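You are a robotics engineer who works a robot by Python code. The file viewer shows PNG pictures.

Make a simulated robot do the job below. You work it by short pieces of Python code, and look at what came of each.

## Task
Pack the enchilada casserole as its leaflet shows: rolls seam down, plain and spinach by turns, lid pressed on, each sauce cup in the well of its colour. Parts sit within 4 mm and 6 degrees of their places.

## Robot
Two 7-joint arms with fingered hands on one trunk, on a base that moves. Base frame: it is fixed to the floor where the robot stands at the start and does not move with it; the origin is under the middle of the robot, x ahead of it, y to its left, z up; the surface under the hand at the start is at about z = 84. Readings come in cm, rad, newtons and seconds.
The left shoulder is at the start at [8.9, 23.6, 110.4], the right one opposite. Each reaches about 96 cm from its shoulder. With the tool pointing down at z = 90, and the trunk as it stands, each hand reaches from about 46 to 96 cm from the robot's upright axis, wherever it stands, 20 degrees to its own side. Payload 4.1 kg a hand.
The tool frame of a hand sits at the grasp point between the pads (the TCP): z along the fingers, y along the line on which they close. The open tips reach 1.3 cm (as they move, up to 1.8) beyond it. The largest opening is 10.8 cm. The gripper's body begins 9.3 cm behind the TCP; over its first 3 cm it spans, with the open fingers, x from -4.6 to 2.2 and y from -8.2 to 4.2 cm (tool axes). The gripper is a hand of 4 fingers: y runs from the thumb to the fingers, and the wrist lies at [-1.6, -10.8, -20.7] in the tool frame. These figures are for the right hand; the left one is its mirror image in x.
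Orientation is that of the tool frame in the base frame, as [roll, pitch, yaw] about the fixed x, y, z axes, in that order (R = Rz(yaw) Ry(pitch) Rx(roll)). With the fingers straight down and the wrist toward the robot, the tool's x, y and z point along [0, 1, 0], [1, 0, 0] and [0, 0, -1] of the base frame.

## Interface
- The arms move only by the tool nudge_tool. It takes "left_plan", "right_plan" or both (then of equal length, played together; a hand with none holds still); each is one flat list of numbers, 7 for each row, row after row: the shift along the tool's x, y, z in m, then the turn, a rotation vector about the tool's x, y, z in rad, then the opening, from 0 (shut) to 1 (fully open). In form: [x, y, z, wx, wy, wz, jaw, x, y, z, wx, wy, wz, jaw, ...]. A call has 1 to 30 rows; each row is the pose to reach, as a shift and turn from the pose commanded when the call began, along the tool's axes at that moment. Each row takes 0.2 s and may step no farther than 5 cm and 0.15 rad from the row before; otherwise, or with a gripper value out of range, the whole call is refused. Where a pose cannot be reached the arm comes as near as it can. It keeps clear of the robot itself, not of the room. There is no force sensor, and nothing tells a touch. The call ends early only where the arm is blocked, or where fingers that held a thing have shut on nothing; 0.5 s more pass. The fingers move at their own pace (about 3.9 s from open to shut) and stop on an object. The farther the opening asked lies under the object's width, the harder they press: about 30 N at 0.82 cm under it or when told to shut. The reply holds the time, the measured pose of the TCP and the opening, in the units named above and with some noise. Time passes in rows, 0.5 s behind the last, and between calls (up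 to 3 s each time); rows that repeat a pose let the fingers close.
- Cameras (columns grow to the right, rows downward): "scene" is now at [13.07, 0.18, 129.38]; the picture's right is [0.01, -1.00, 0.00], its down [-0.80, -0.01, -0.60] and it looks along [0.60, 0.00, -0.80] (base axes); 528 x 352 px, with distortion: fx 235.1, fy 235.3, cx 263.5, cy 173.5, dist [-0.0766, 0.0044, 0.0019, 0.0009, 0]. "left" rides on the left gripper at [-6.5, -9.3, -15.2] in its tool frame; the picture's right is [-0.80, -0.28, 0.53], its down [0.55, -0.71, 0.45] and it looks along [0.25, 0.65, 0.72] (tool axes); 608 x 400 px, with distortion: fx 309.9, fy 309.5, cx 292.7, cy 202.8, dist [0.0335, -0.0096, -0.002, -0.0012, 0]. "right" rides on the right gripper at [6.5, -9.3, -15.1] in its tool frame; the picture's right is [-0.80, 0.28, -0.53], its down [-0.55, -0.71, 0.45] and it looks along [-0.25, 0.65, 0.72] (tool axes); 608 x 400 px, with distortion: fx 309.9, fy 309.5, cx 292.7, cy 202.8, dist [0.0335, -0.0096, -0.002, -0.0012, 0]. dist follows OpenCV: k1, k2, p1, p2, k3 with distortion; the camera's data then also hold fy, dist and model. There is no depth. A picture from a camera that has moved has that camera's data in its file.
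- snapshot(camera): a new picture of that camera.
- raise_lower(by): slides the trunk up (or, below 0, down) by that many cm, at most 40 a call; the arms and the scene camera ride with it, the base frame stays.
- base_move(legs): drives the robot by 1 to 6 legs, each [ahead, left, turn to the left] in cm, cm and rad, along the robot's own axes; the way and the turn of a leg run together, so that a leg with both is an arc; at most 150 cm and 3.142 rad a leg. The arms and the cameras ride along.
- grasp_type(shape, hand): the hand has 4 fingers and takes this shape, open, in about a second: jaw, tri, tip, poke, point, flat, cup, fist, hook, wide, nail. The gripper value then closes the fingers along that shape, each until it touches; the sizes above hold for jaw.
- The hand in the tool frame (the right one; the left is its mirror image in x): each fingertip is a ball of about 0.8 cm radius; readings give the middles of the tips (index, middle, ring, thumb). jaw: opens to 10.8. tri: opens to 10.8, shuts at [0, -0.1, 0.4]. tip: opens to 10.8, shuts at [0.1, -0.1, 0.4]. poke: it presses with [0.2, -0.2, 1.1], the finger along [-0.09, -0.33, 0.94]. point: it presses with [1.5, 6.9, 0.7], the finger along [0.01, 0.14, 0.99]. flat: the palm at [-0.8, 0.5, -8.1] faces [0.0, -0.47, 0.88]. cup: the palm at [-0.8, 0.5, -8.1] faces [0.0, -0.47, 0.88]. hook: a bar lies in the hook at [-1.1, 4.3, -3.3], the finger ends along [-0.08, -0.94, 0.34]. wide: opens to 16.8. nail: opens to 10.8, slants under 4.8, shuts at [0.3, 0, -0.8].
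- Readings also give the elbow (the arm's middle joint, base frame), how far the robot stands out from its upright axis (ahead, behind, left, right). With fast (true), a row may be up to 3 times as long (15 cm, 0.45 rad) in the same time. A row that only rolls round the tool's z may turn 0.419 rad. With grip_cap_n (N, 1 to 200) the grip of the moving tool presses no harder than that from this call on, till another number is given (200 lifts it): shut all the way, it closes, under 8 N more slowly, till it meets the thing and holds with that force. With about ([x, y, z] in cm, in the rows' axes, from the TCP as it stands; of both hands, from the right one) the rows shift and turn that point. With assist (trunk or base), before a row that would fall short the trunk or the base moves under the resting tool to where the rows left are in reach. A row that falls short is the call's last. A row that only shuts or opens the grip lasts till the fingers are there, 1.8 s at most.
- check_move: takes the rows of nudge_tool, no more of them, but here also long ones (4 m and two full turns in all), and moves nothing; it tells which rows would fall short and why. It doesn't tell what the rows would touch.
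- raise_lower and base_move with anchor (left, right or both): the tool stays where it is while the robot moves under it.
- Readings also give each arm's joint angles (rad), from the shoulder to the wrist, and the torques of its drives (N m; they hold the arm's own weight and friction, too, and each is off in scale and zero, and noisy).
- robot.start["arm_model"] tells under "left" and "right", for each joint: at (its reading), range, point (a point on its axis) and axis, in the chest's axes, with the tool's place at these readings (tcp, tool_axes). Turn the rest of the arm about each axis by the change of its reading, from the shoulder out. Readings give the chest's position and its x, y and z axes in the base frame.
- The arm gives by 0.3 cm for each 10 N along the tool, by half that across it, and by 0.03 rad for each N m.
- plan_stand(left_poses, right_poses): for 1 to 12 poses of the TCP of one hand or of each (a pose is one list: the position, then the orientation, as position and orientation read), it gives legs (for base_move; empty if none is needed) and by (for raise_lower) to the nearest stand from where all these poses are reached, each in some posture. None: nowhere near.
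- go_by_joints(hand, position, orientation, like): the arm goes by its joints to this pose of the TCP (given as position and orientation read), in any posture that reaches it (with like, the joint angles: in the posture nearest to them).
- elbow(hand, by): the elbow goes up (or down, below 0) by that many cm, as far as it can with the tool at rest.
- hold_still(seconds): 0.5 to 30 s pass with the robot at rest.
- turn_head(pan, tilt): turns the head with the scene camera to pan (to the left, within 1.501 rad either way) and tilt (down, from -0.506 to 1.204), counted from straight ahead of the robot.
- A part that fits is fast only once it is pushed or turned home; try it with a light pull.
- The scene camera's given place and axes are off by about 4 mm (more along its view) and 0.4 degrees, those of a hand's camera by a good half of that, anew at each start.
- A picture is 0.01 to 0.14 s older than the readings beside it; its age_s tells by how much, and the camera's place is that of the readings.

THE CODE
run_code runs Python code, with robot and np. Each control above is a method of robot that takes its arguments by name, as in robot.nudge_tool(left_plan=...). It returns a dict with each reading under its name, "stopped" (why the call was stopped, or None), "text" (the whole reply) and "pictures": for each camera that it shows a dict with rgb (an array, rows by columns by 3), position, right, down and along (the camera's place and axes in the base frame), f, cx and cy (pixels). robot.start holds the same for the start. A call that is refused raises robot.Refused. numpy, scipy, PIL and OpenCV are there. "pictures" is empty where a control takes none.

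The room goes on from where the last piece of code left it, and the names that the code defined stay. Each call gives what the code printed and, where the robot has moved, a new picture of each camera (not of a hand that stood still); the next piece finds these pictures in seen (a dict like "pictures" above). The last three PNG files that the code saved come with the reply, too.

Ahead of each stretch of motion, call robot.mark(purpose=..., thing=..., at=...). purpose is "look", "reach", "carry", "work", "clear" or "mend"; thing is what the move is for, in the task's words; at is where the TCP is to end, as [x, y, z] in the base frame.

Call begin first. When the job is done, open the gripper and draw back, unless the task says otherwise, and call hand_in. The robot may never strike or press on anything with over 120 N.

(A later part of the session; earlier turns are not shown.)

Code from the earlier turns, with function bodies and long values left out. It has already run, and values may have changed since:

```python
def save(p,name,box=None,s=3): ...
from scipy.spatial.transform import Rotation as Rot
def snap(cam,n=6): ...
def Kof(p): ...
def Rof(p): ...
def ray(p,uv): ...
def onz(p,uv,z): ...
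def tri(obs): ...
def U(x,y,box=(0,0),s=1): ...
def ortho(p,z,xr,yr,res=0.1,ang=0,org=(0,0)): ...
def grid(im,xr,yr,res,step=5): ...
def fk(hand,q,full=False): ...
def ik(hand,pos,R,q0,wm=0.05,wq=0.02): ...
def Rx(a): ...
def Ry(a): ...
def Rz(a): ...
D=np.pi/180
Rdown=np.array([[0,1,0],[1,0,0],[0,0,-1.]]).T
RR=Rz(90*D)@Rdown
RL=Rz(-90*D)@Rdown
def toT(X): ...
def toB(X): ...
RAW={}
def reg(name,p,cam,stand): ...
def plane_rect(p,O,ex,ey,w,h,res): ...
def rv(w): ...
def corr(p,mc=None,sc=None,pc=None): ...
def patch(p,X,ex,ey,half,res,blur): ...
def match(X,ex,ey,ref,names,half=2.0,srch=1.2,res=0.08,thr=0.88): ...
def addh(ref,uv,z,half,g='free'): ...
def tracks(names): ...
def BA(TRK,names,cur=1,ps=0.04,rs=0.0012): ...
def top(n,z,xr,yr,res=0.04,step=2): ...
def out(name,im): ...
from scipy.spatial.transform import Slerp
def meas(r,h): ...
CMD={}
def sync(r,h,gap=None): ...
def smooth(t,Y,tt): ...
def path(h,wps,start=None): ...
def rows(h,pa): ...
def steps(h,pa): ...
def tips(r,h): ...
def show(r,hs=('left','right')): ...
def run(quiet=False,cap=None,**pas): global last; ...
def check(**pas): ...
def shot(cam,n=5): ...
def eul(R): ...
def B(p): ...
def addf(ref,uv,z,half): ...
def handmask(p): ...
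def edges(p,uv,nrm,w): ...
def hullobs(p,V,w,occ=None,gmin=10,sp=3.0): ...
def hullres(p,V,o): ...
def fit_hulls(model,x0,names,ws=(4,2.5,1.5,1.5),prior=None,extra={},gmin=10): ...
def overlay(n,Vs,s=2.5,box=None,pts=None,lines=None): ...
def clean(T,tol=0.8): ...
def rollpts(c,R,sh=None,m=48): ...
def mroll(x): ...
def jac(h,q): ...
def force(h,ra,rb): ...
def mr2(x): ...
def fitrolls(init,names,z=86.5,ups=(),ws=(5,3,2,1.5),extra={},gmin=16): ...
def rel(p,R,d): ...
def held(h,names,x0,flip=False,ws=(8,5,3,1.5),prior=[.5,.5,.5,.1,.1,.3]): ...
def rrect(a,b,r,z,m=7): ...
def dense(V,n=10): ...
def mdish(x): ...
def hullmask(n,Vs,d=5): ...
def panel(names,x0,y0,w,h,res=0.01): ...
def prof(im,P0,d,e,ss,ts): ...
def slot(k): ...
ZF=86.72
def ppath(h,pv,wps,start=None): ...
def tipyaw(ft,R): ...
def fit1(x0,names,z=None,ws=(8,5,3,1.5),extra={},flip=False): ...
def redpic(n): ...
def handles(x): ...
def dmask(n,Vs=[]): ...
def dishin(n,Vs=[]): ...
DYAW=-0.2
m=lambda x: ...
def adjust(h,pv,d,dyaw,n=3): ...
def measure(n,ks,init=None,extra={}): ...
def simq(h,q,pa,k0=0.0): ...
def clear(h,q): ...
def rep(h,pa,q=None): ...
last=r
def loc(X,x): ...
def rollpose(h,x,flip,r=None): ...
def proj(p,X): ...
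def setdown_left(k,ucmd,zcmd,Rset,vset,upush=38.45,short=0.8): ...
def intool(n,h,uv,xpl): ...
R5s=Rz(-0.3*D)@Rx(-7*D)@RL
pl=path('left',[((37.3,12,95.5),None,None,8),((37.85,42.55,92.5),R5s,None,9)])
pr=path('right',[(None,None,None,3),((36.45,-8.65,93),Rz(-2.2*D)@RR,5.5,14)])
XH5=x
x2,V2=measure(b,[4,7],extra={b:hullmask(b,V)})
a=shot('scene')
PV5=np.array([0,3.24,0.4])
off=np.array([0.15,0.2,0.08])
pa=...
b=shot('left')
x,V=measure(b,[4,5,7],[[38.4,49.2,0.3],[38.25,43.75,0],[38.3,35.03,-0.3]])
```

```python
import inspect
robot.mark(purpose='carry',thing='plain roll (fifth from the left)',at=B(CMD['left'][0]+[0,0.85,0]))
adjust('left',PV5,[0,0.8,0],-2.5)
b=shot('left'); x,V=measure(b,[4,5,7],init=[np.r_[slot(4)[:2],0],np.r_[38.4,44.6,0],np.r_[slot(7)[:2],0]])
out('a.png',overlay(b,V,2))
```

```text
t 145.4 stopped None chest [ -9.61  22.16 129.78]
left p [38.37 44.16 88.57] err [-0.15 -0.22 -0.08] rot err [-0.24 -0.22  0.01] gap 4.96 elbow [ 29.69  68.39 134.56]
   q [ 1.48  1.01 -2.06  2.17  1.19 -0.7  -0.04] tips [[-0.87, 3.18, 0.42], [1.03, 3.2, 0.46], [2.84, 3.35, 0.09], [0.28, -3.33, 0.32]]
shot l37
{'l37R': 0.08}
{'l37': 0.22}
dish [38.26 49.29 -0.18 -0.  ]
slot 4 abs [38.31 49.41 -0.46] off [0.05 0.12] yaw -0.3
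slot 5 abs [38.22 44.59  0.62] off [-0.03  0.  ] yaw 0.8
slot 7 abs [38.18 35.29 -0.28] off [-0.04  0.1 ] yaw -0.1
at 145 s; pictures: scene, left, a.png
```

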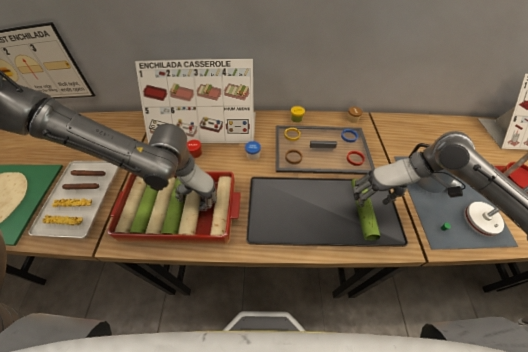

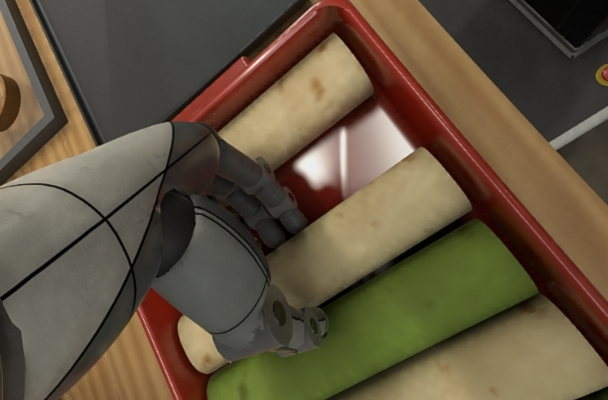

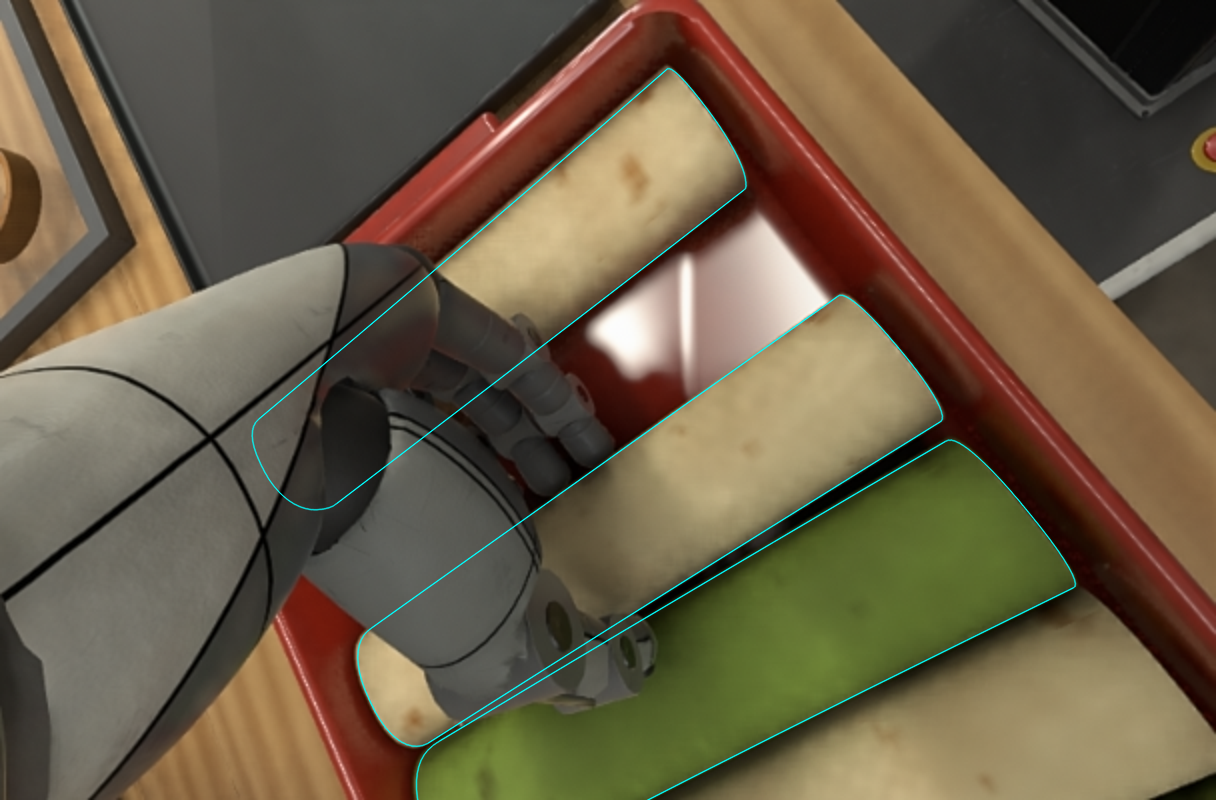

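```python
a=shot('right')
x6,V=fit1([38.15,-8.8,-1.1,0],[a],z=86.3,flip=True); print(x6)
out('a.png',overlay(a,V,2))
H=np.array([40,24,118.]); RH=Ry(10*D); RHR=RH@Rx(90*D)@RR; RHL=RH@Rx(-90*D)@RL
p,R,g=CMD['left']; pp=p+R@PV5
pl=ppath('left',PV5,[(pp+[0,0.12,0],Rz(-0.7*D)@R,None,2),(pp+[0,-0.15,0.4],None,None,2),(pp+[0,-0.1,4],None,None,2)])
PW=H+RH@[4.3,9,0]
pl+=path('left',[(pl[-1][0]+[0,0,6],None,None,2),(PW,RHL,6.6,22)],start=pl[-1])
print(len(pl),steps('left',pl))
q=rep('left',pl)
a_=simq('left',last['left_joint angles'],pl); print(a_[::3].round(2))
q=rep('left',path('left',[(H+RH@[4.3,0,0],None,None,6)],start=pl[-1]),q)
```

```text
shot r21
{'r21': 0.13}
[38.3  -9.09 -1.33  8.11]
30 (30, np.float64(3.11), 0.135)
  left q [ 0.31  0.54 -0.07  1.83  2.67 -0.96 -1.17] elbow [12.25 64.73 99.26] margin 0.00 err 0.036 clear 7.2
[[  1.5    1.02  -2.06   2.18   1.23  -0.72  -0.07  29.59  68.48 134.74   0.33   0.  ]
 [  1.49   1.03  -2.02   2.19   1.24  -0.75  -0.08  29.38  68.79 134.43   0.32   0.  ]
 [  1.6    1.11  -1.96   2.27   1.4   -0.82  -0.15  27.7   69.9  138.69   0.24   0.  ]
 [  1.69   1.19  -1.88   2.31   1.59  -0.87  -0.24  25.36  71.23 142.11   0.2    0.  ]
 [  1.69   1.3   -1.76   2.28   1.85  -0.8   -0.44  22.17  73.83 142.81   0.23   0.  ]
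 [  1.57   1.4   -1.57   2.19   2.25  -0.72  -0.78  19.2   76.57 141.11   0.32   0.  ]
 [  1.28   1.43  -1.26   2.05   2.7   -0.73  -1.16  17.57  78.68 136.27   0.17   0.  ]
 [  0.78   1.29  -0.74   1.93   2.86  -0.8   -1.32  16.25  79.5  125.3    0.     0.04]
 [  0.47   0.98  -0.35   1.87   2.84  -0.86  -1.28  14.5   75.65 111.76   0.03   0.  ]
 [  0.35   0.68  -0.14   1.84   2.74  -0.92  -1.22  12.95  68.62 102.45   0.12   0.  ]]
  left q [ 0.34  0.34 -0.12  1.89  2.41 -0.86 -1.09] elbow [13.62 57.39 96.39] margin 0.24 err 0.000 clear 5.1
at 145 s; pictures: a.png
```

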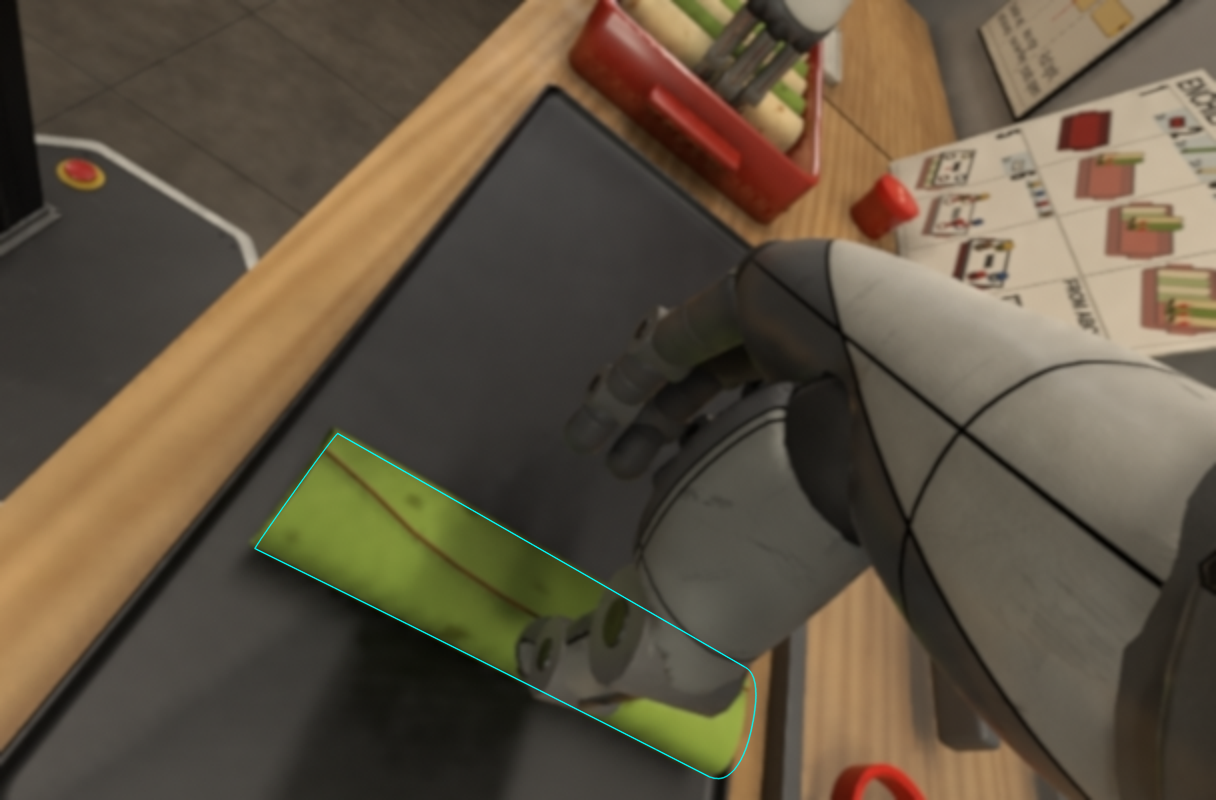

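```python
p,R,g=CMD['left']; pp=p+R@PV5
pl0=ppath('left',PV5,[(pp+[0,0.12,0],Rz(-0.7*D)@R,None,2),(pp+[0,-0.15,0.4],None,None,2),(pp+[0,-0.1,4],None,None,2)])
s=pl0[-1]
for fr in [0.3,0.5,0.7]:
  for mid in [[42,36,108],[44,33,106],[46,33,112],[44,30,108]]:
    Rm=Slerp([0,1],Rot.from_matrix([s[1],RHL]))(fr).as_matrix()
    pl=pl0+path('left',[(s[0]+[0,0,6],None,None,2),(mid,Rm,None,11),(H+RH@[4.3,8,0],RHL,6.6,11)],start=s)
    print(fr,mid,steps('left',pl),end=''); rep('left',pl)
```

```text
0.3 [42, 36, 108] (30, np.float64(3.09), 0.172)  left q [ 0.33  0.58 -0.13  1.82  2.74 -0.92 -1.24] elbow [ 12.86  65.79 100.25] margin 0.00 err 0.003 clear 7.7
0.3 [44, 33, 106] (30, np.float64(3.03), 0.172)  left q [ 0.33  0.58 -0.12  1.82  2.73 -0.92 -1.23] elbow [ 12.8   65.58 100.08] margin 0.05 err 0.000 clear 7.6
0.3 [46, 33, 112] (30, np.float64(3.19), 0.172)  left q [ 0.33  0.58 -0.13  1.82  2.73 -0.92 -1.24] elbow [ 12.82  65.64 100.13] margin 0.02 err 0.000 clear 7.7
0.3 [44, 30, 108] (30, np.float64(3.09), 0.172)  left q [ 0.33  0.57 -0.11  1.82  2.71 -0.92 -1.22] elbow [12.73 65.3  99.85] margin 0.08 err 0.000 clear 7.5
0.5 [42, 36, 108] (30, np.float64(3.09), 0.125)  left q [ 0.32  0.54 -0.09  1.83  2.67 -0.93 -1.19] elbow [12.55 64.57 99.3 ] margin 0.02 err 0.000 clear 7.2
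0.5 [44, 33, 106] (30, np.float64(3.03), 0.125)  left q [ 0.32  0.54 -0.08  1.83  2.66 -0.94 -1.18] elbow [12.5  64.37 99.16] margin 0.09 err 0.000 clear 7.1
0.5 [46, 33, 112] (30, np.float64(3.19), 0.125)  left q [ 0.32  0.53 -0.08  1.83  2.66 -0.94 -1.18] elbow [12.49 64.34 99.13] margin 0.07 err 0.000 clear 7.1
0.5 [44, 30, 108] (30, np.float64(3.09), 0.125)  left q [ 0.32  0.53 -0.08  1.84  2.65 -0.94 -1.17] elbow [12.44 64.11 98.97] margin 0.13 err 0.000 clear 7.0
0.7 [42, 36, 108] (30, np.float64(3.09), 0.18)  left q [ 0.31  0.49 -0.04  1.85  2.59 -0.96 -1.12] elbow [12.2  62.87 98.15] margin 0.00 err 0.015 clear 6.6
0.7 [44, 33, 106] (30, np.float64(3.03), 0.18)  left q [ 0.31  0.49 -0.04  1.85  2.59 -0.96 -1.12] elbow [12.21 62.93 98.19] margin 0.08 err 0.000 clear 6.6
0.7 [46, 33, 112] (30, np.float64(3.19), 0.18)  left q [ 0.31  0.48 -0.04  1.85  2.59 -0.96 -1.11] elbow [12.18 62.76 98.08] margin 0.04 err 0.000 clear 6.5
0.7 [44, 30, 108] (30, np.float64(3.09), 0.18)  left q [ 0.31  0.48 -0.04  1.85  2.59 -0.96 -1.11] elbow [12.18 62.76 98.08] margin 0.13 err 0.000 clear 6.5
at 145 s; pictures: none, as the robot has not moved
```

```python
pl=pl0+path('left',[(s[0]+[0.3,-0.5,7],None,None,5)],start=s)
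pr=path('right',[([36.5,-8.85,89.5],None,5.9,3),([36.5,-8.85,86.4],None,5.9,3),(None,None,0,5)])
print(len(pl),len(pr))
robot.mark(purpose='reach',thing='last spinach roll (seam up)',at=B([36.5,-8.85,86.4]))
run(left=pl,right=pr,cap=15)
a=shot('right'); xh,V=held('right',[a],[1.7,0,-0.1,0,0,0],flip=True); print(xh)
out('a.png',overlay(a,V,2))
b=shot('left'); x,V=measure(b,[3,4,5,7]); out('b.png',overlay(b,V,2))
```

```text
11 11
t 148.8 stopped None chest [ -9.6   22.15 129.74]
left p [38.64 43.59 99.55] err [-0.21 -0.19 -0.1 ] rot err [-0.35  0.01  0.03] gap 4.96 elbow [ 27.63  69.17 142.64]
   q [ 1.72  1.11 -2.01  2.29  1.49 -0.8  -0.16] tips [[-0.87, 3.18, 0.42], [0.94, 3.19, 0.43], [2.84, 3.35, 0.09], [0.28, -3.33, 0.32]]
right p [36.47 -8.85 86.3 ] err [-0.03 -0.   -0.1 ] rot err [ 0.28  0.33 -0.07] gap 4.1 elbow [  5.93 -33.55 109.93]
   q [ 0.2   1.04 -0.43  2.03  1.53 -1.21 -0.94] tips [[0.82, 2.64, 0.4], [-0.99, 2.85, 0.34], [-2.81, 2.76, 0.03], [-0.18, -3.01, 0.3]]
shot r22
{'r22': 0.13}
[ 1.81 -0.23  0.15  1.6   2.91  2.4 ]
shot l38
{'l38R': 0.07}
{'l38': 0.23}
dish [38.35 49.13 -0.15 -0.17]
slot 3 abs [38.27 53.94 -0.42] off [-0.09  0.1 ] yaw -0.3
slot 4 abs [38.39 49.3  -0.37] off [0.04 0.16] yaw -0.2
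slot 5 abs [38.29 44.57  0.2 ] off [-0.05  0.14] yaw 0.4
slot 7 abs [38.27 35.03  0.29] off [-0.05  0.  ] yaw 0.4
at 149 s; pictures: scene, right, left, a.png, b.png
```

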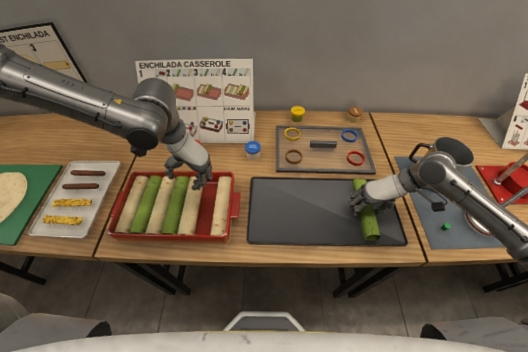

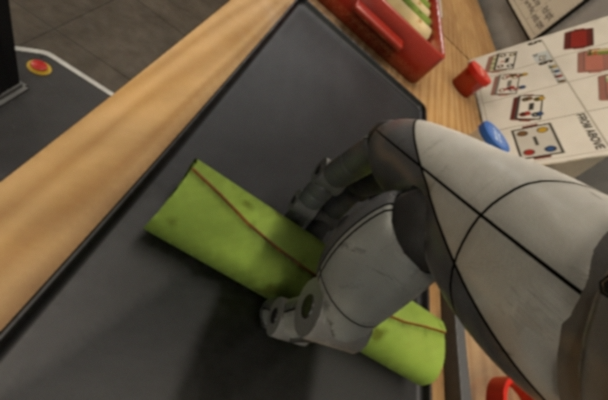

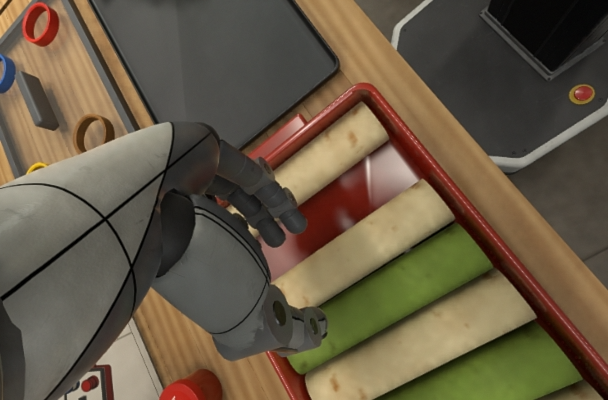

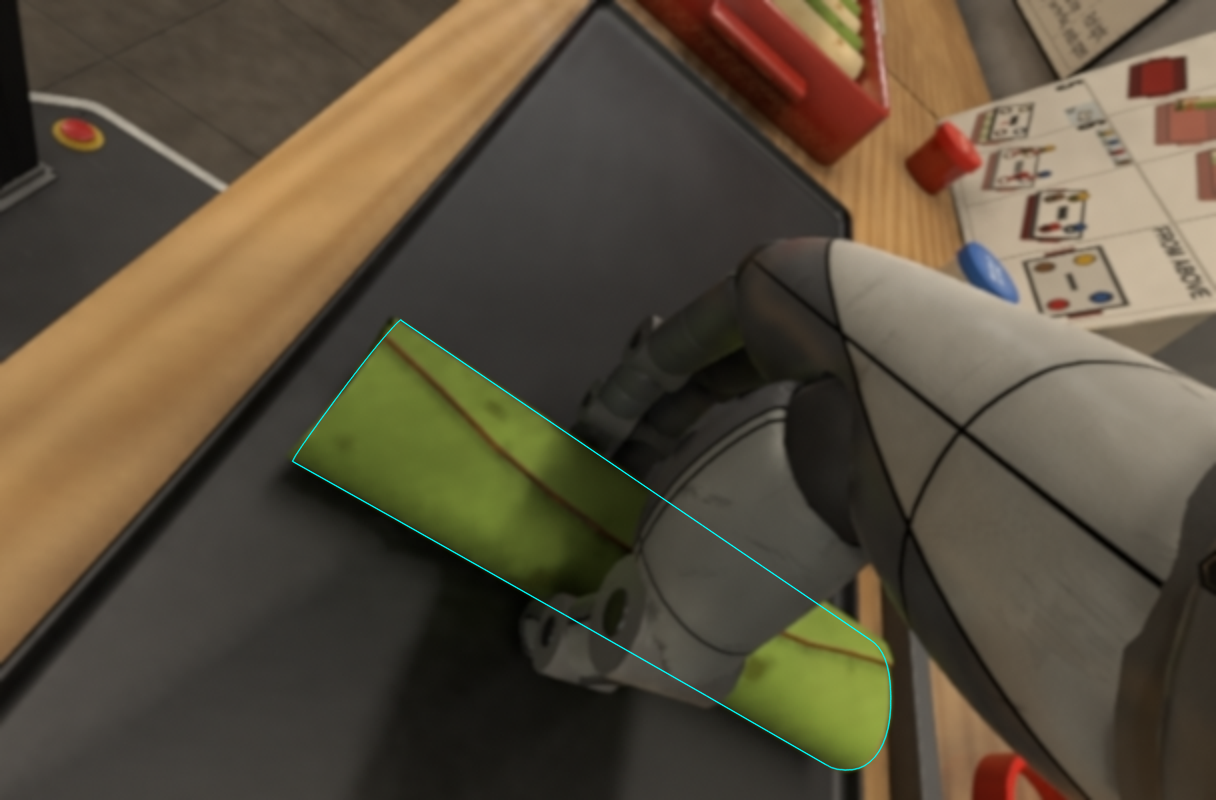

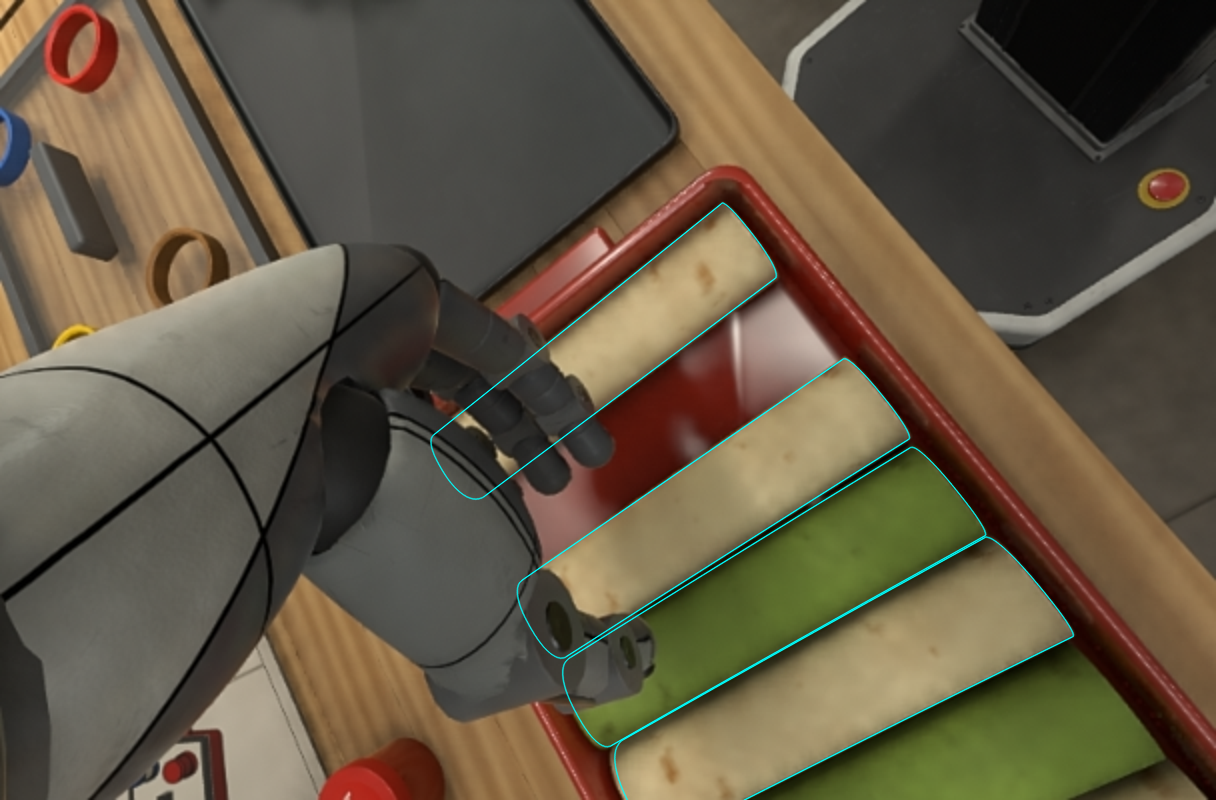

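```python
s=CMD['left']; Rm=Slerp([0,1],Rot.from_matrix([s[1],RHL]))(0.5).as_matrix()
pl=path('left',[([44,33,107],Rm,5.8,12),(H+RH@[4.3,8,0],RHL,6.6,13)])
p=CMD['right'][0]
pr=path('right',[(p+[0,0,3],None,None,3),(H+RH@[-1.8,0,0],RHR,None,22)])
rep('left',pl); rep('right',pr); check(left=pl,right=pr)
print([round(float(np.linalg.norm(a[0]-b[0])),1) for a,b in zip(pl,pr)])
```

```text
left q [ 0.31  0.51 -0.06  1.84  2.62 -0.95 -1.15] elbow [12.33 63.57 98.6 ] margin 0.11 err 0.000 clear 6.8
  right q [ 0.23  0.24 -0.16  2.13  2.18 -0.79 -0.93] elbow [ 9.28 -9.9  93.62] margin 0.35 err 0.000 clear 7.3
left (25, np.float64(1.5), 0.104)
right (25, np.float64(2.69), 0.103)
every row is in reach
left fingertips at the last pose, as now bent (base frame): [[51.9, 14.7, 120.5], [53.6, 14.1, 120.2], [55.5, 13.7, 120.0], [52.0, 14.7, 113.9]]
right fingertips at the last pose, as now bent (base frame): [[44.1, 9.9, 121.2], [45.7, 9.3, 120.9], [47.3, 8.3, 120.6], [44.0, 9.8, 115.4]]
[53.7, 52.7, 51.6, 50.3, 48.6, 46.5, 44.2, 41.7, 39.2, 36.6, 34.2, 31.8, 29.5, 27.3, 25.0, 22.8, 20.7, 18.7, 16.8, 15.1, 13.6, 12.3, 11.3, 10.5, 10.1]
at 149 s; pictures: scene
```

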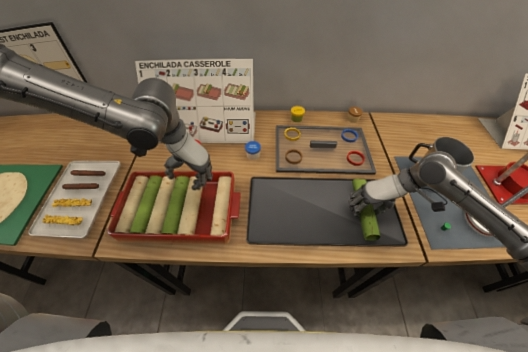

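```python
robot.mark(purpose='carry',thing='last spinach roll, to turn it seam down',at=B(pr[-1][0]))
run(left=pl,right=pr)
a=shot('right'); b=shot('left'); c=shot('scene')
xh,V=held('right',[a,b,c],xh,flip=True); print(xh)
out('a.png',overlay(a,V,2)); out('b.png',overlay(b,V,2))
print(rollpose('right',xh,True))
```

```text
t 155.1 stopped None chest [ -9.52  22.29 129.57]
left p [ 44.24  31.88 117.26] err [ 0.01 -0.12  0.01] rot err [-0.21  0.2  -0.24] gap 6.49 elbow [11.73 61.68 97.62]
   q [ 0.3   0.44 -0.01  1.84  2.55 -1.   -1.1 ] tips [[-0.95, 4.01, 0.41], [0.97, 3.96, 0.35], [2.75, 4.08, 0.08], [0.45, -4.04, 0.28]]
right p [ 38.39  23.97 118.36] err [ 0.16 -0.03  0.05] rot err [-0.24  0.31 -0.27] gap 4.04 elbow [  9.28 -11.23  94.13]
   q [ 0.24  0.27 -0.18  2.1   2.24 -0.77 -0.99] tips [[0.82, 2.64, 0.4], [-1.02, 2.68, 0.4], [-2.75, 2.75, -0.04], [-0.18, -3.01, 0.3]]
shot r23
shot l39
shot sc18
{'r23': 0.3, 'l39': 0.3, 'sc18': 0.36}
[ 1.7  -0.09 -0.11  0.14  0.52 -0.79]
(array([ 40.05,  24.08, 117.97]), array([[ 0.98, -0.18, -0.01],
       [ 0.  , -0.02,  1.  ],
       [-0.18, -0.98, -0.02]]))
at 155 s; pictures: scene, right, left, a.png, b.png
```

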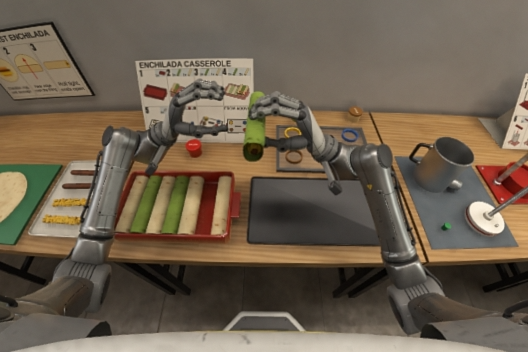

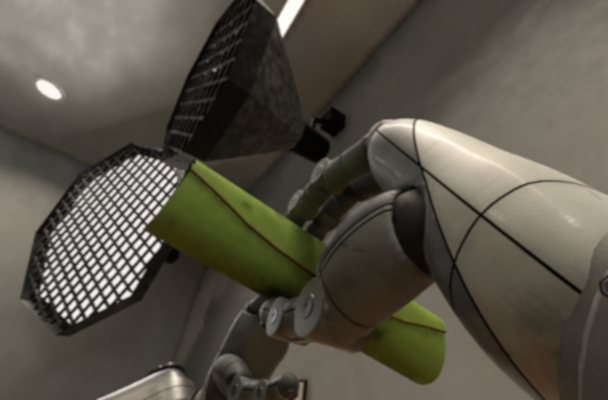

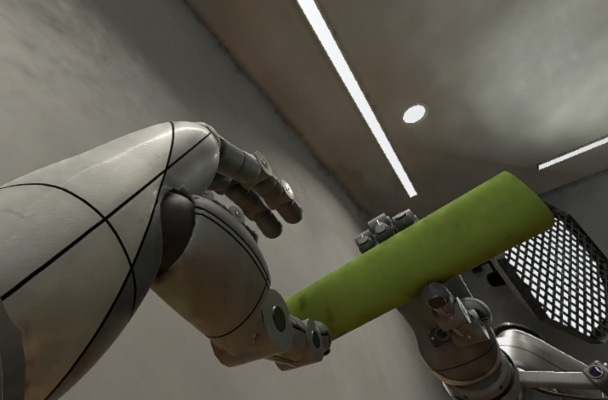

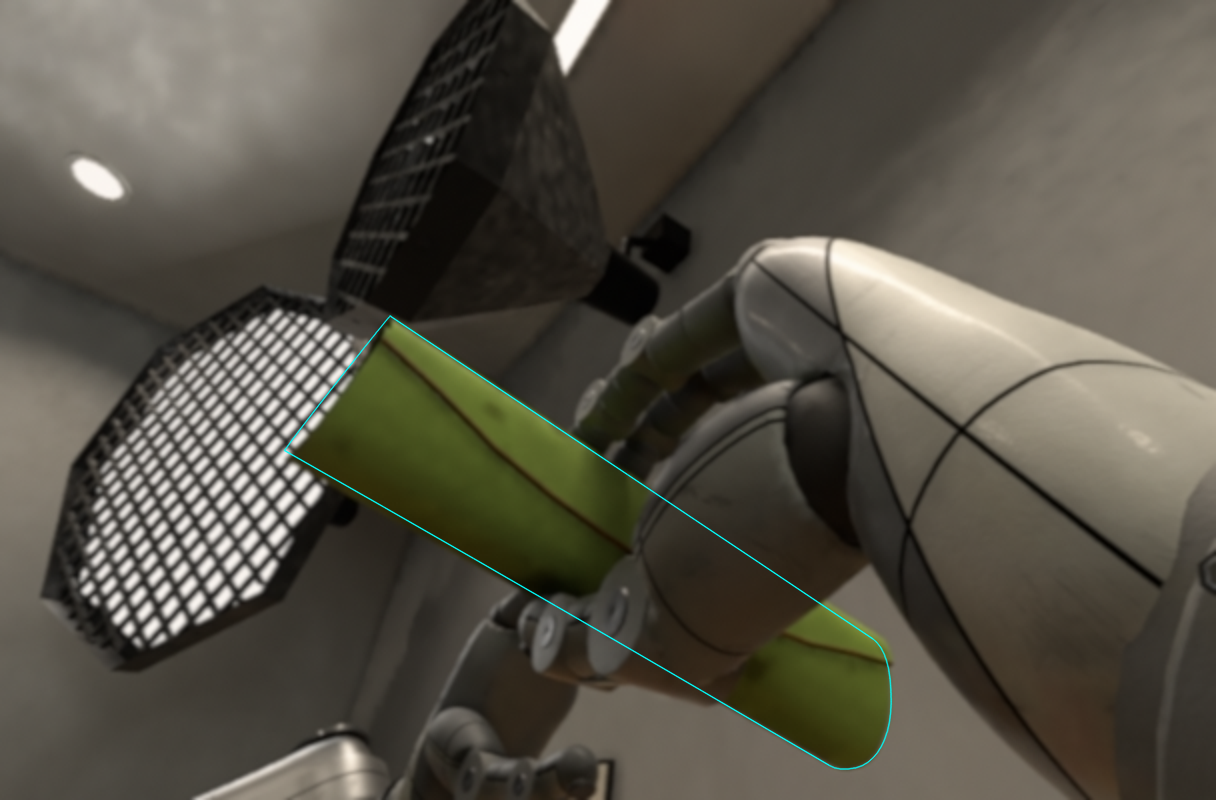

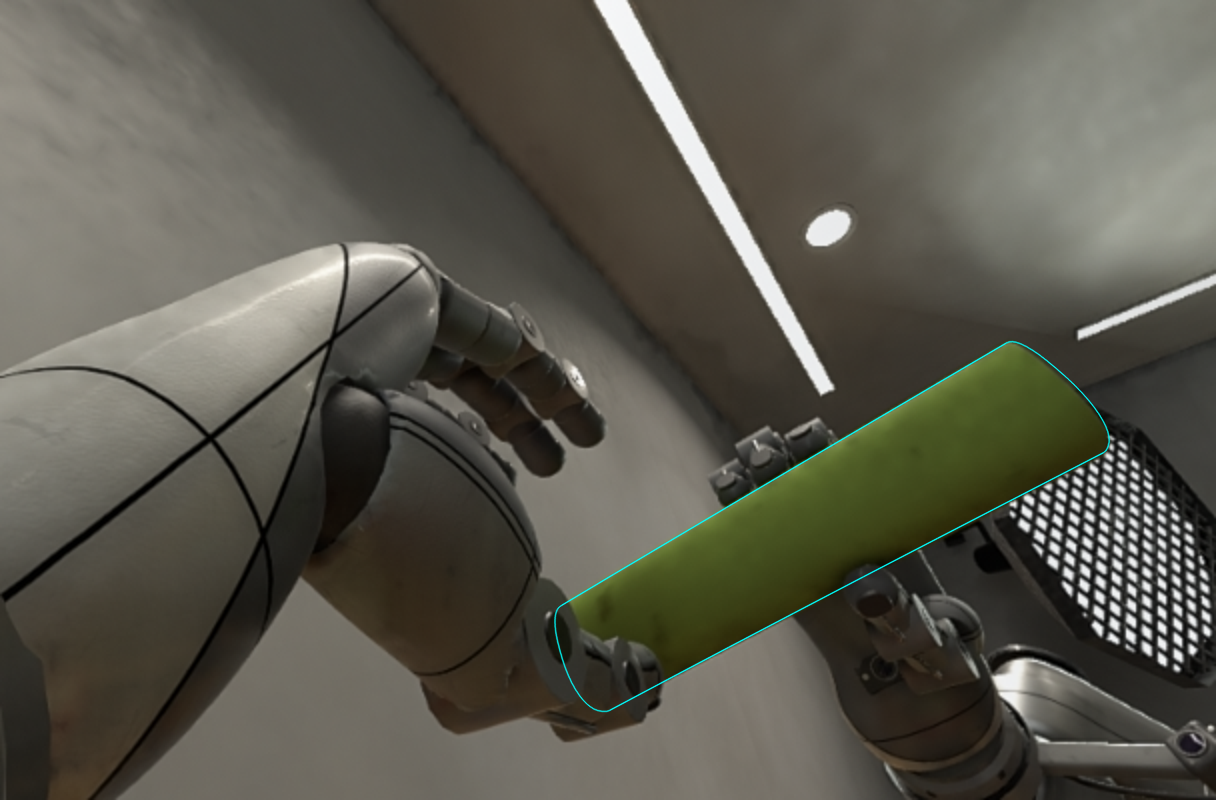

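```python
c6,R6=rollpose('right',xh,True)
tgt=c6+R6@[4.35,0.0,0.1]; Rt=R6@RL
print(tgt,Rot.from_matrix(Rt@RHL.T).as_rotvec()/D)
robot.mark(purpose='reach',thing='last spinach roll, taken over to turn it seam down',at=B(tgt))
run(left=path('left',[(tgt+[0,0.1,0],Rt,6.0,7),(None,None,0,2)]),cap=17)
b=shot('left'); out('b.png',overlay(b,[rollpts(*rollpose('right',xh,True))],2))
```

```text
[ 44.33  24.19 117.2 ] [-0.93  0.17  0.38]
t 158.4 stopped None chest [ -9.52  22.26 129.62]
left p [ 44.4   24.12 117.16] err [ 0.07 -0.17 -0.04] rot err [0.2  0.08 0.04] gap 4.06 elbow [13.38 56.96 96.46]
   q [ 0.33  0.32 -0.11  1.87  2.41 -0.89 -1.11] tips [[-0.88, 2.83, 0.4], [0.9, 2.79, 0.38], [2.83, 2.88, 0.13], [0.25, -2.96, 0.29]]
shot l40
at 158 s; pictures: scene, left, b.png
```

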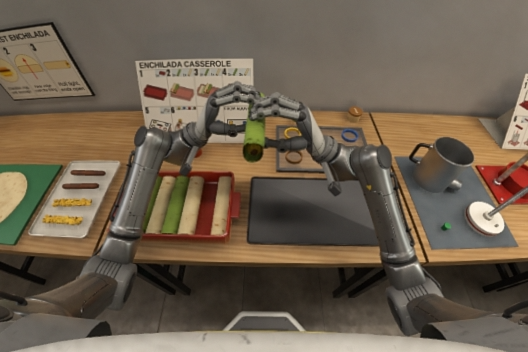

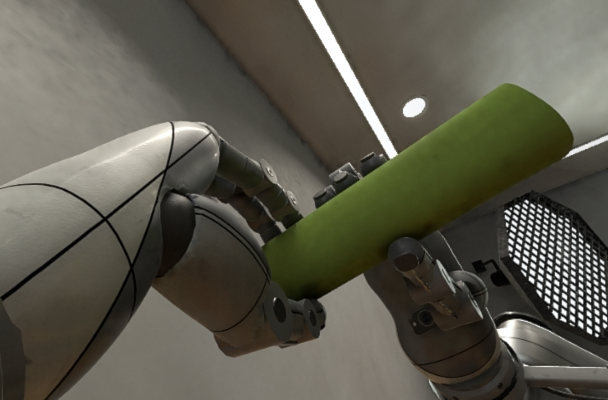

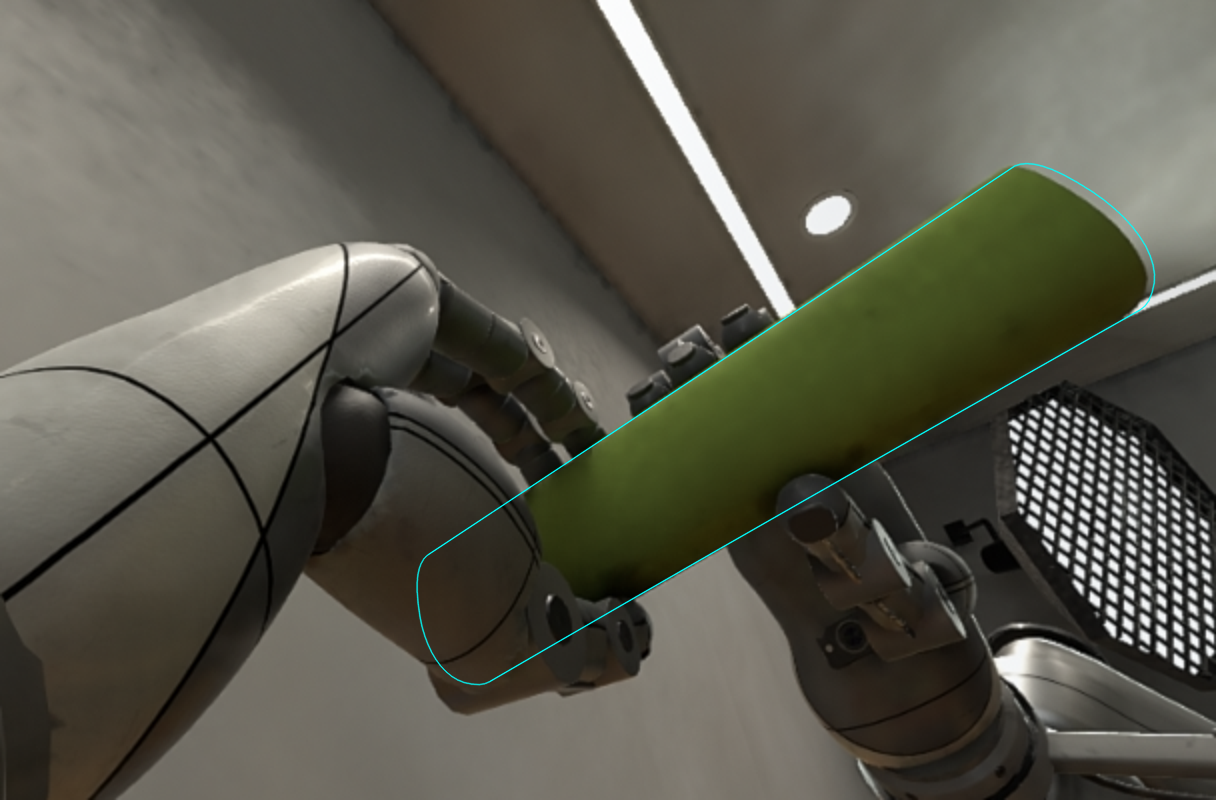

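```python
p=CMD['right'][0]
robot.mark(purpose='clear',thing='last spinach roll',at=B(p+[0,-4.5,0]))
CMD['right'][2]=6.0
run(right=path('right',[(None,None,6.0,2),(p+[0,-4.5,0],None,None,4)]))
a=shot('right'); b=shot('left'); c=shot('scene')
xl,V=held('left',[b,a,c],[-4.35,0,-0.1,0,0,0],flip=False); print(xl)
out('a.png',overlay(a,V,2)); out('b.png',overlay(b,V,2))
def tcp_for(h,x,c,Rr):
    Rn=Rr@(Rz(x[3]*D)@Ry(x[4]*D)@Rx(x[5]*D)).T
    return c-Rn@x[:3],Rn@(RL if h=='left' else RR)
pt,Rt=tcp_for('left',xl,np.r_[slot(6)[:2],94.5],Rz(DYAW*D if abs(DYAW)>0.02 else DYAW)@Ry(-10*D)); print(pt,DYAW,slot(6))
pl=path('left',[(pt+[0,-1,6],Rt,None,20),(pt,None,None,5)])
p=CMD['right'][0]
pr=path('right',[(p+[1,-6,0],None,None,4),([63,0.5,100],Rz(-1.5*D)@Rdown,4.0,21)])
rep('left',pl); rep('right',pr); check(left=pl,right=pr)
```

```text
t 161.1 stopped None chest [ -9.53  22.23 129.62]
right p [ 38.16  19.45 118.39] err [-0.07 -0.05  0.08] rot err [ 0.16 -0.03 -0.4 ] gap 6.0 elbow [  7.92 -12.62  94.57]
   q [ 0.2   0.3  -0.08  2.11  2.31 -0.85 -0.98] tips [[0.86, 3.79, 0.42], [-0.89, 3.76, 0.34], [-2.7, 3.75, 0.1], [-0.37, -3.77, 0.34]]
shot r24
shot l41
shot sc19
{'l41': 0.19, 'r24': 0.33, 'sc19': 0.34}
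[-4.35  0.07  0.11  0.14  0.07 -0.87]
[42.63 39.66 95.15] -0.2 [38.33 39.75 86.72]
  left q [ 0.57  0.99 -0.71  2.2   1.32 -1.12 -0.56] elbow [ 16.8   75.   112.97] margin 0.25 err 0.000 clear 5.5
  right q [ 0.75  0.62 -0.61  1.74  0.49 -1.49  0.83] elbow [ 25.65 -19.04 108.89] margin 0.33 err 0.000 clear 7.9
left (25, np.float64(1.53), 0.111)
right (25, np.float64(2.1), 0.137)
every row is in reach
left fingertips at the last pose, as now bent (base frame): [[51.8, 20.4, 94.5], [53.5, 19.6, 94.8], [55.0, 19.1, 95.5], [54.7, 25.3, 94.8]]
right fingertips at the last pose, as now bent (base frame): [[63.2, -21.7, 99.6], [62.5, -23.5, 99.5], [61.8, -25.1, 99.8], [55.6, -20.1, 99.7]]
at 161 s; pictures: scene, right, a.png, b.png
```

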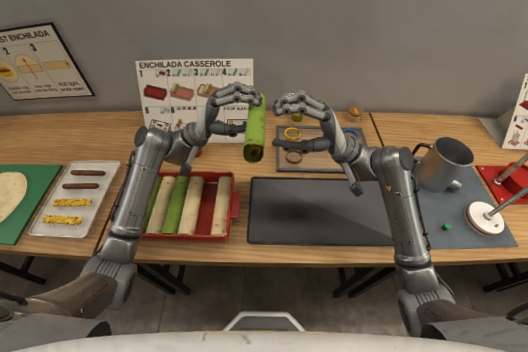

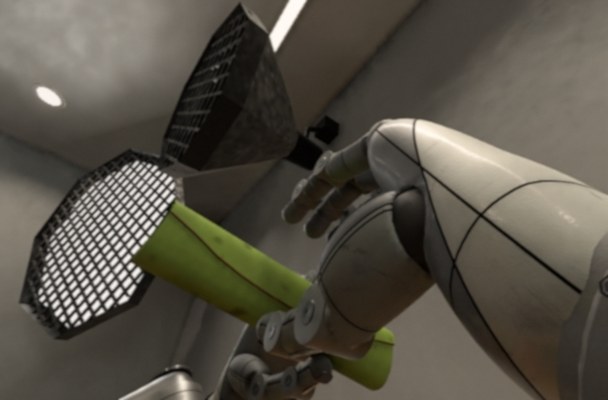

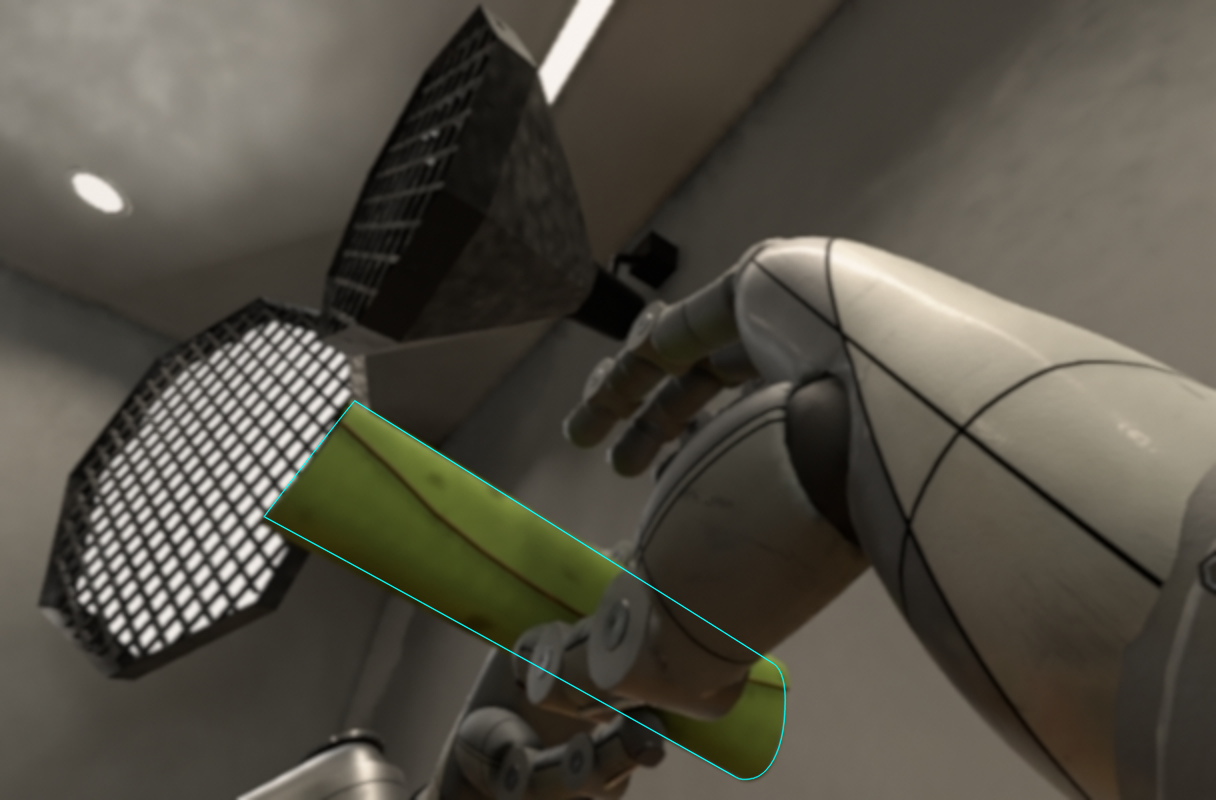

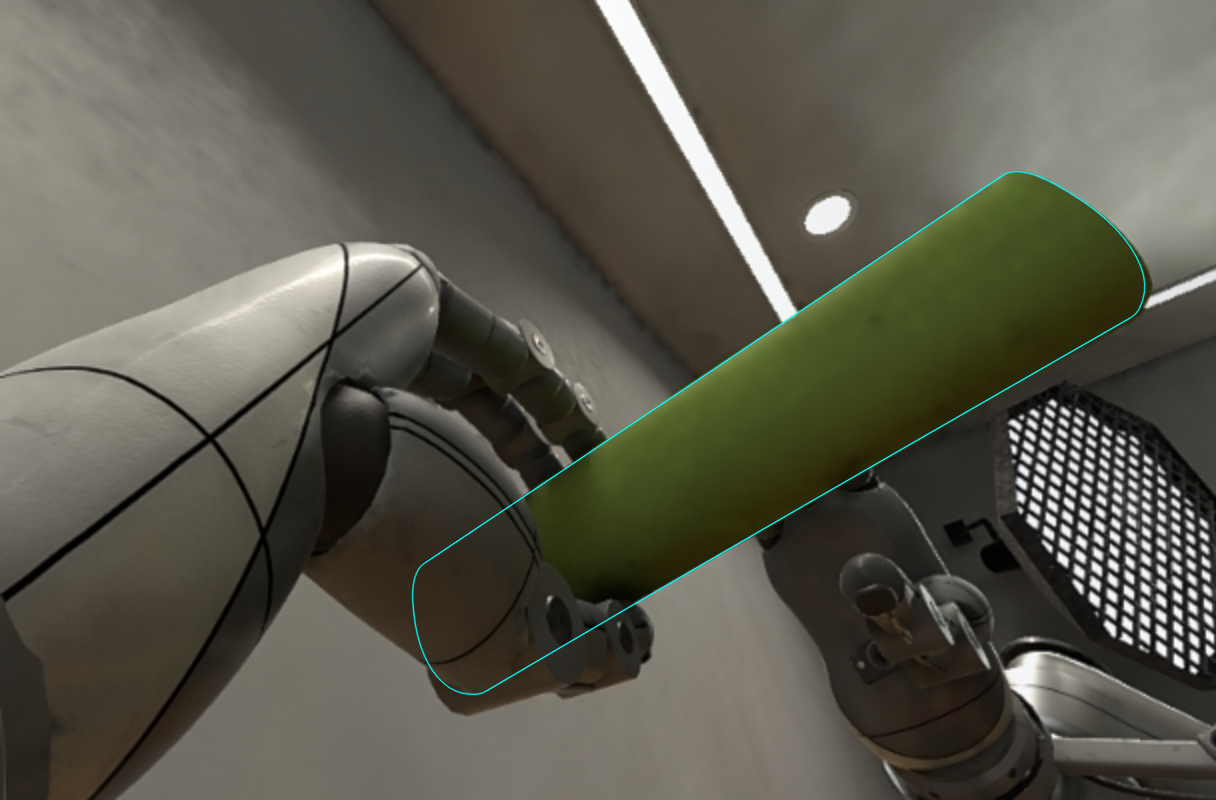

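```python
robot.mark(purpose='carry',thing='spinach roll (sixth from the left)',at=B(pt))
run(left=pl,right=pr)
a=shot('right'); b=shot('left'); c=shot('scene')
xl2,V=held('left',[b,c],xl,flip=False); print(xl2)
c6,R6=rollpose('left',xl,False); print(c6,Rot.from_matrix(R6).as_euler('xyz')/D)
c6,R6=rollpose('left',xl2,False); print(c6,Rot.from_matrix(R6).as_euler('xyz')/D)
x,V2=measure(b,[3,4,5])
out('b.png',overlay(b,V+V2+[rollpts(np.r_[38.27,35.03,ZF],np.eye(3))],2))
```

```text
t 166.6 stopped None chest [ -9.3   22.12 129.57]
left p [42.41 39.53 94.89] err [-0.22 -0.13 -0.26] rot err [-0.28  0.16  0.18] gap 3.95 elbow [ 17.26  75.51 114.93]
   q [ 0.6   1.03 -0.79  2.2   1.31 -1.04 -0.55] tips [[-0.91, 2.7, 0.45], [0.97, 2.83, 0.38], [2.85, 2.81, 0.1], [0.25, -2.96, 0.29]]
right p [ 63.06   0.36 100.09] err [ 0.06 -0.14  0.09] rot err [0.18 0.14 0.03] gap 3.99 elbow [ 25.95 -21.07 111.25]
   q [ 0.79  0.7  -0.72  1.75  0.55 -1.42  0.93] tips [[0.9, 2.72, 0.45], [-0.98, 2.81, 0.42], [-2.74, 2.84, 0.0], [-0.18, -2.77, 0.28]]
shot r25
shot l42
shot sc20
{'l42': 0.1, 'sc20': 0.12}
[-4.1   0.17  0.1   0.11 -1.36  2.45]
[38.1  39.61 94.25] [-0.28 -9.84  0.03]
[38.35 39.71 94.28] [  3.04 -11.27  -0.01]
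Traceback (most recent call last):
  File "code39", line 8, in measure
    dd=dishin(n); x,V=fitrolls(init,[n],z=ZF+dd[3],extra=extra,gmin=12)
  File "code32", line 20, in dishin
    return fit_hulls(lambda y:mdish(np.r_[y[:3],xd[3:6],xd[6]+y[3],xd[7]]),np.r_[xd[:3],0],[redpic(n)],ws=(6,4,2,1.5),extra={n+'R':dmask(n,Vs)},gmin=25,prior=np.array([.5,.5,.5,3]))
  File "code14", line 57, in fit_hulls
    x=least_squares(f,x).x
      ~~~~~~~~~~~~~^^^^^
  File "code14", line 54, in f
    Vs=model(y); r=np.concatenate([hullres(p,Vs[k],o) for p,k,o in O])
                   ~~~~~~~~~~~~~~^^^^^^^^^^^^^^^^^^^^^^^^^^^^^^^^^^^^^
ValueError: need at least one array to concatenate
at 167 s; pictures: scene, right, left
```

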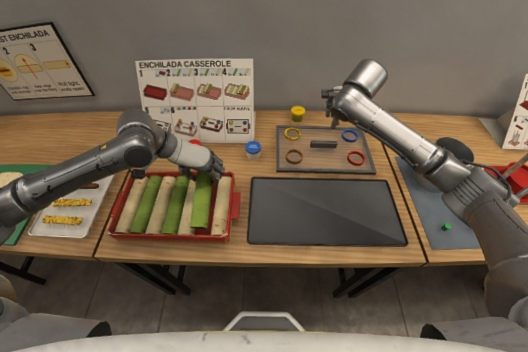

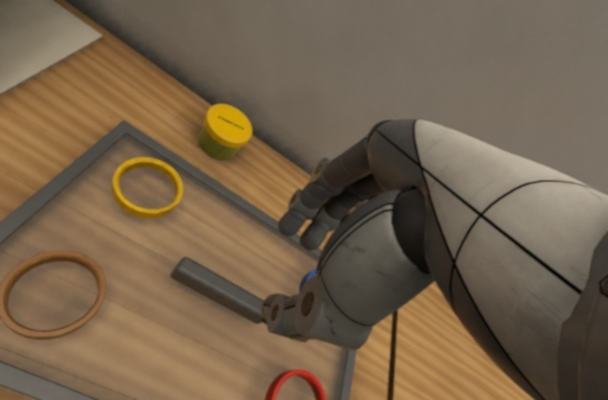

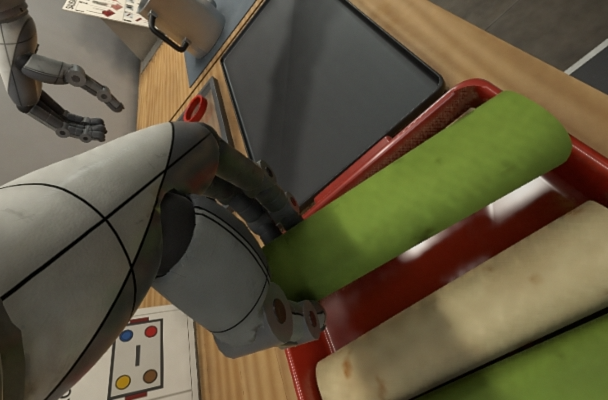

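```python
x,V2=fitrolls([np.r_[38.35,49.3,0],np.r_[38.3,44.57,0]],['l42'],z=ZF,gmin=12); print(x)
V0=[rollpts(*rollpose('left',xl,False))]
out('b.png',overlay('l42',V0+V2+[rollpts(np.r_[38.27,35.03,ZF],np.eye(3))],2))
out('c.png',overlay('sc20',V0+V2+[rollpts(np.r_[38.27,35.03,ZF],np.eye(3))],8,(140,140,260,250)))
# did the roll shift in the hand?
A_=RAW['l41']['rgb'].astype(float);B_=RAW['l42']['rgb'].astype(float)
gm=lambda I:((I[...,1]>I[...,2]*1.6)&(I[...,1]>I[...,0]*1.02)&(I[...,1]>25))
from PIL import Image
Image.fromarray(np.dstack([gm(A_),gm(B_),gm(B_)]).astype(np.uint8)*255).resize((1216,800),0).save('a.png')
```

```text
{'l42': 0.06}
[[38.44 49.15  0.18]
 [38.4  44.64  0.13]]
at 167 s; pictures: b.png, c.png, a.png
```

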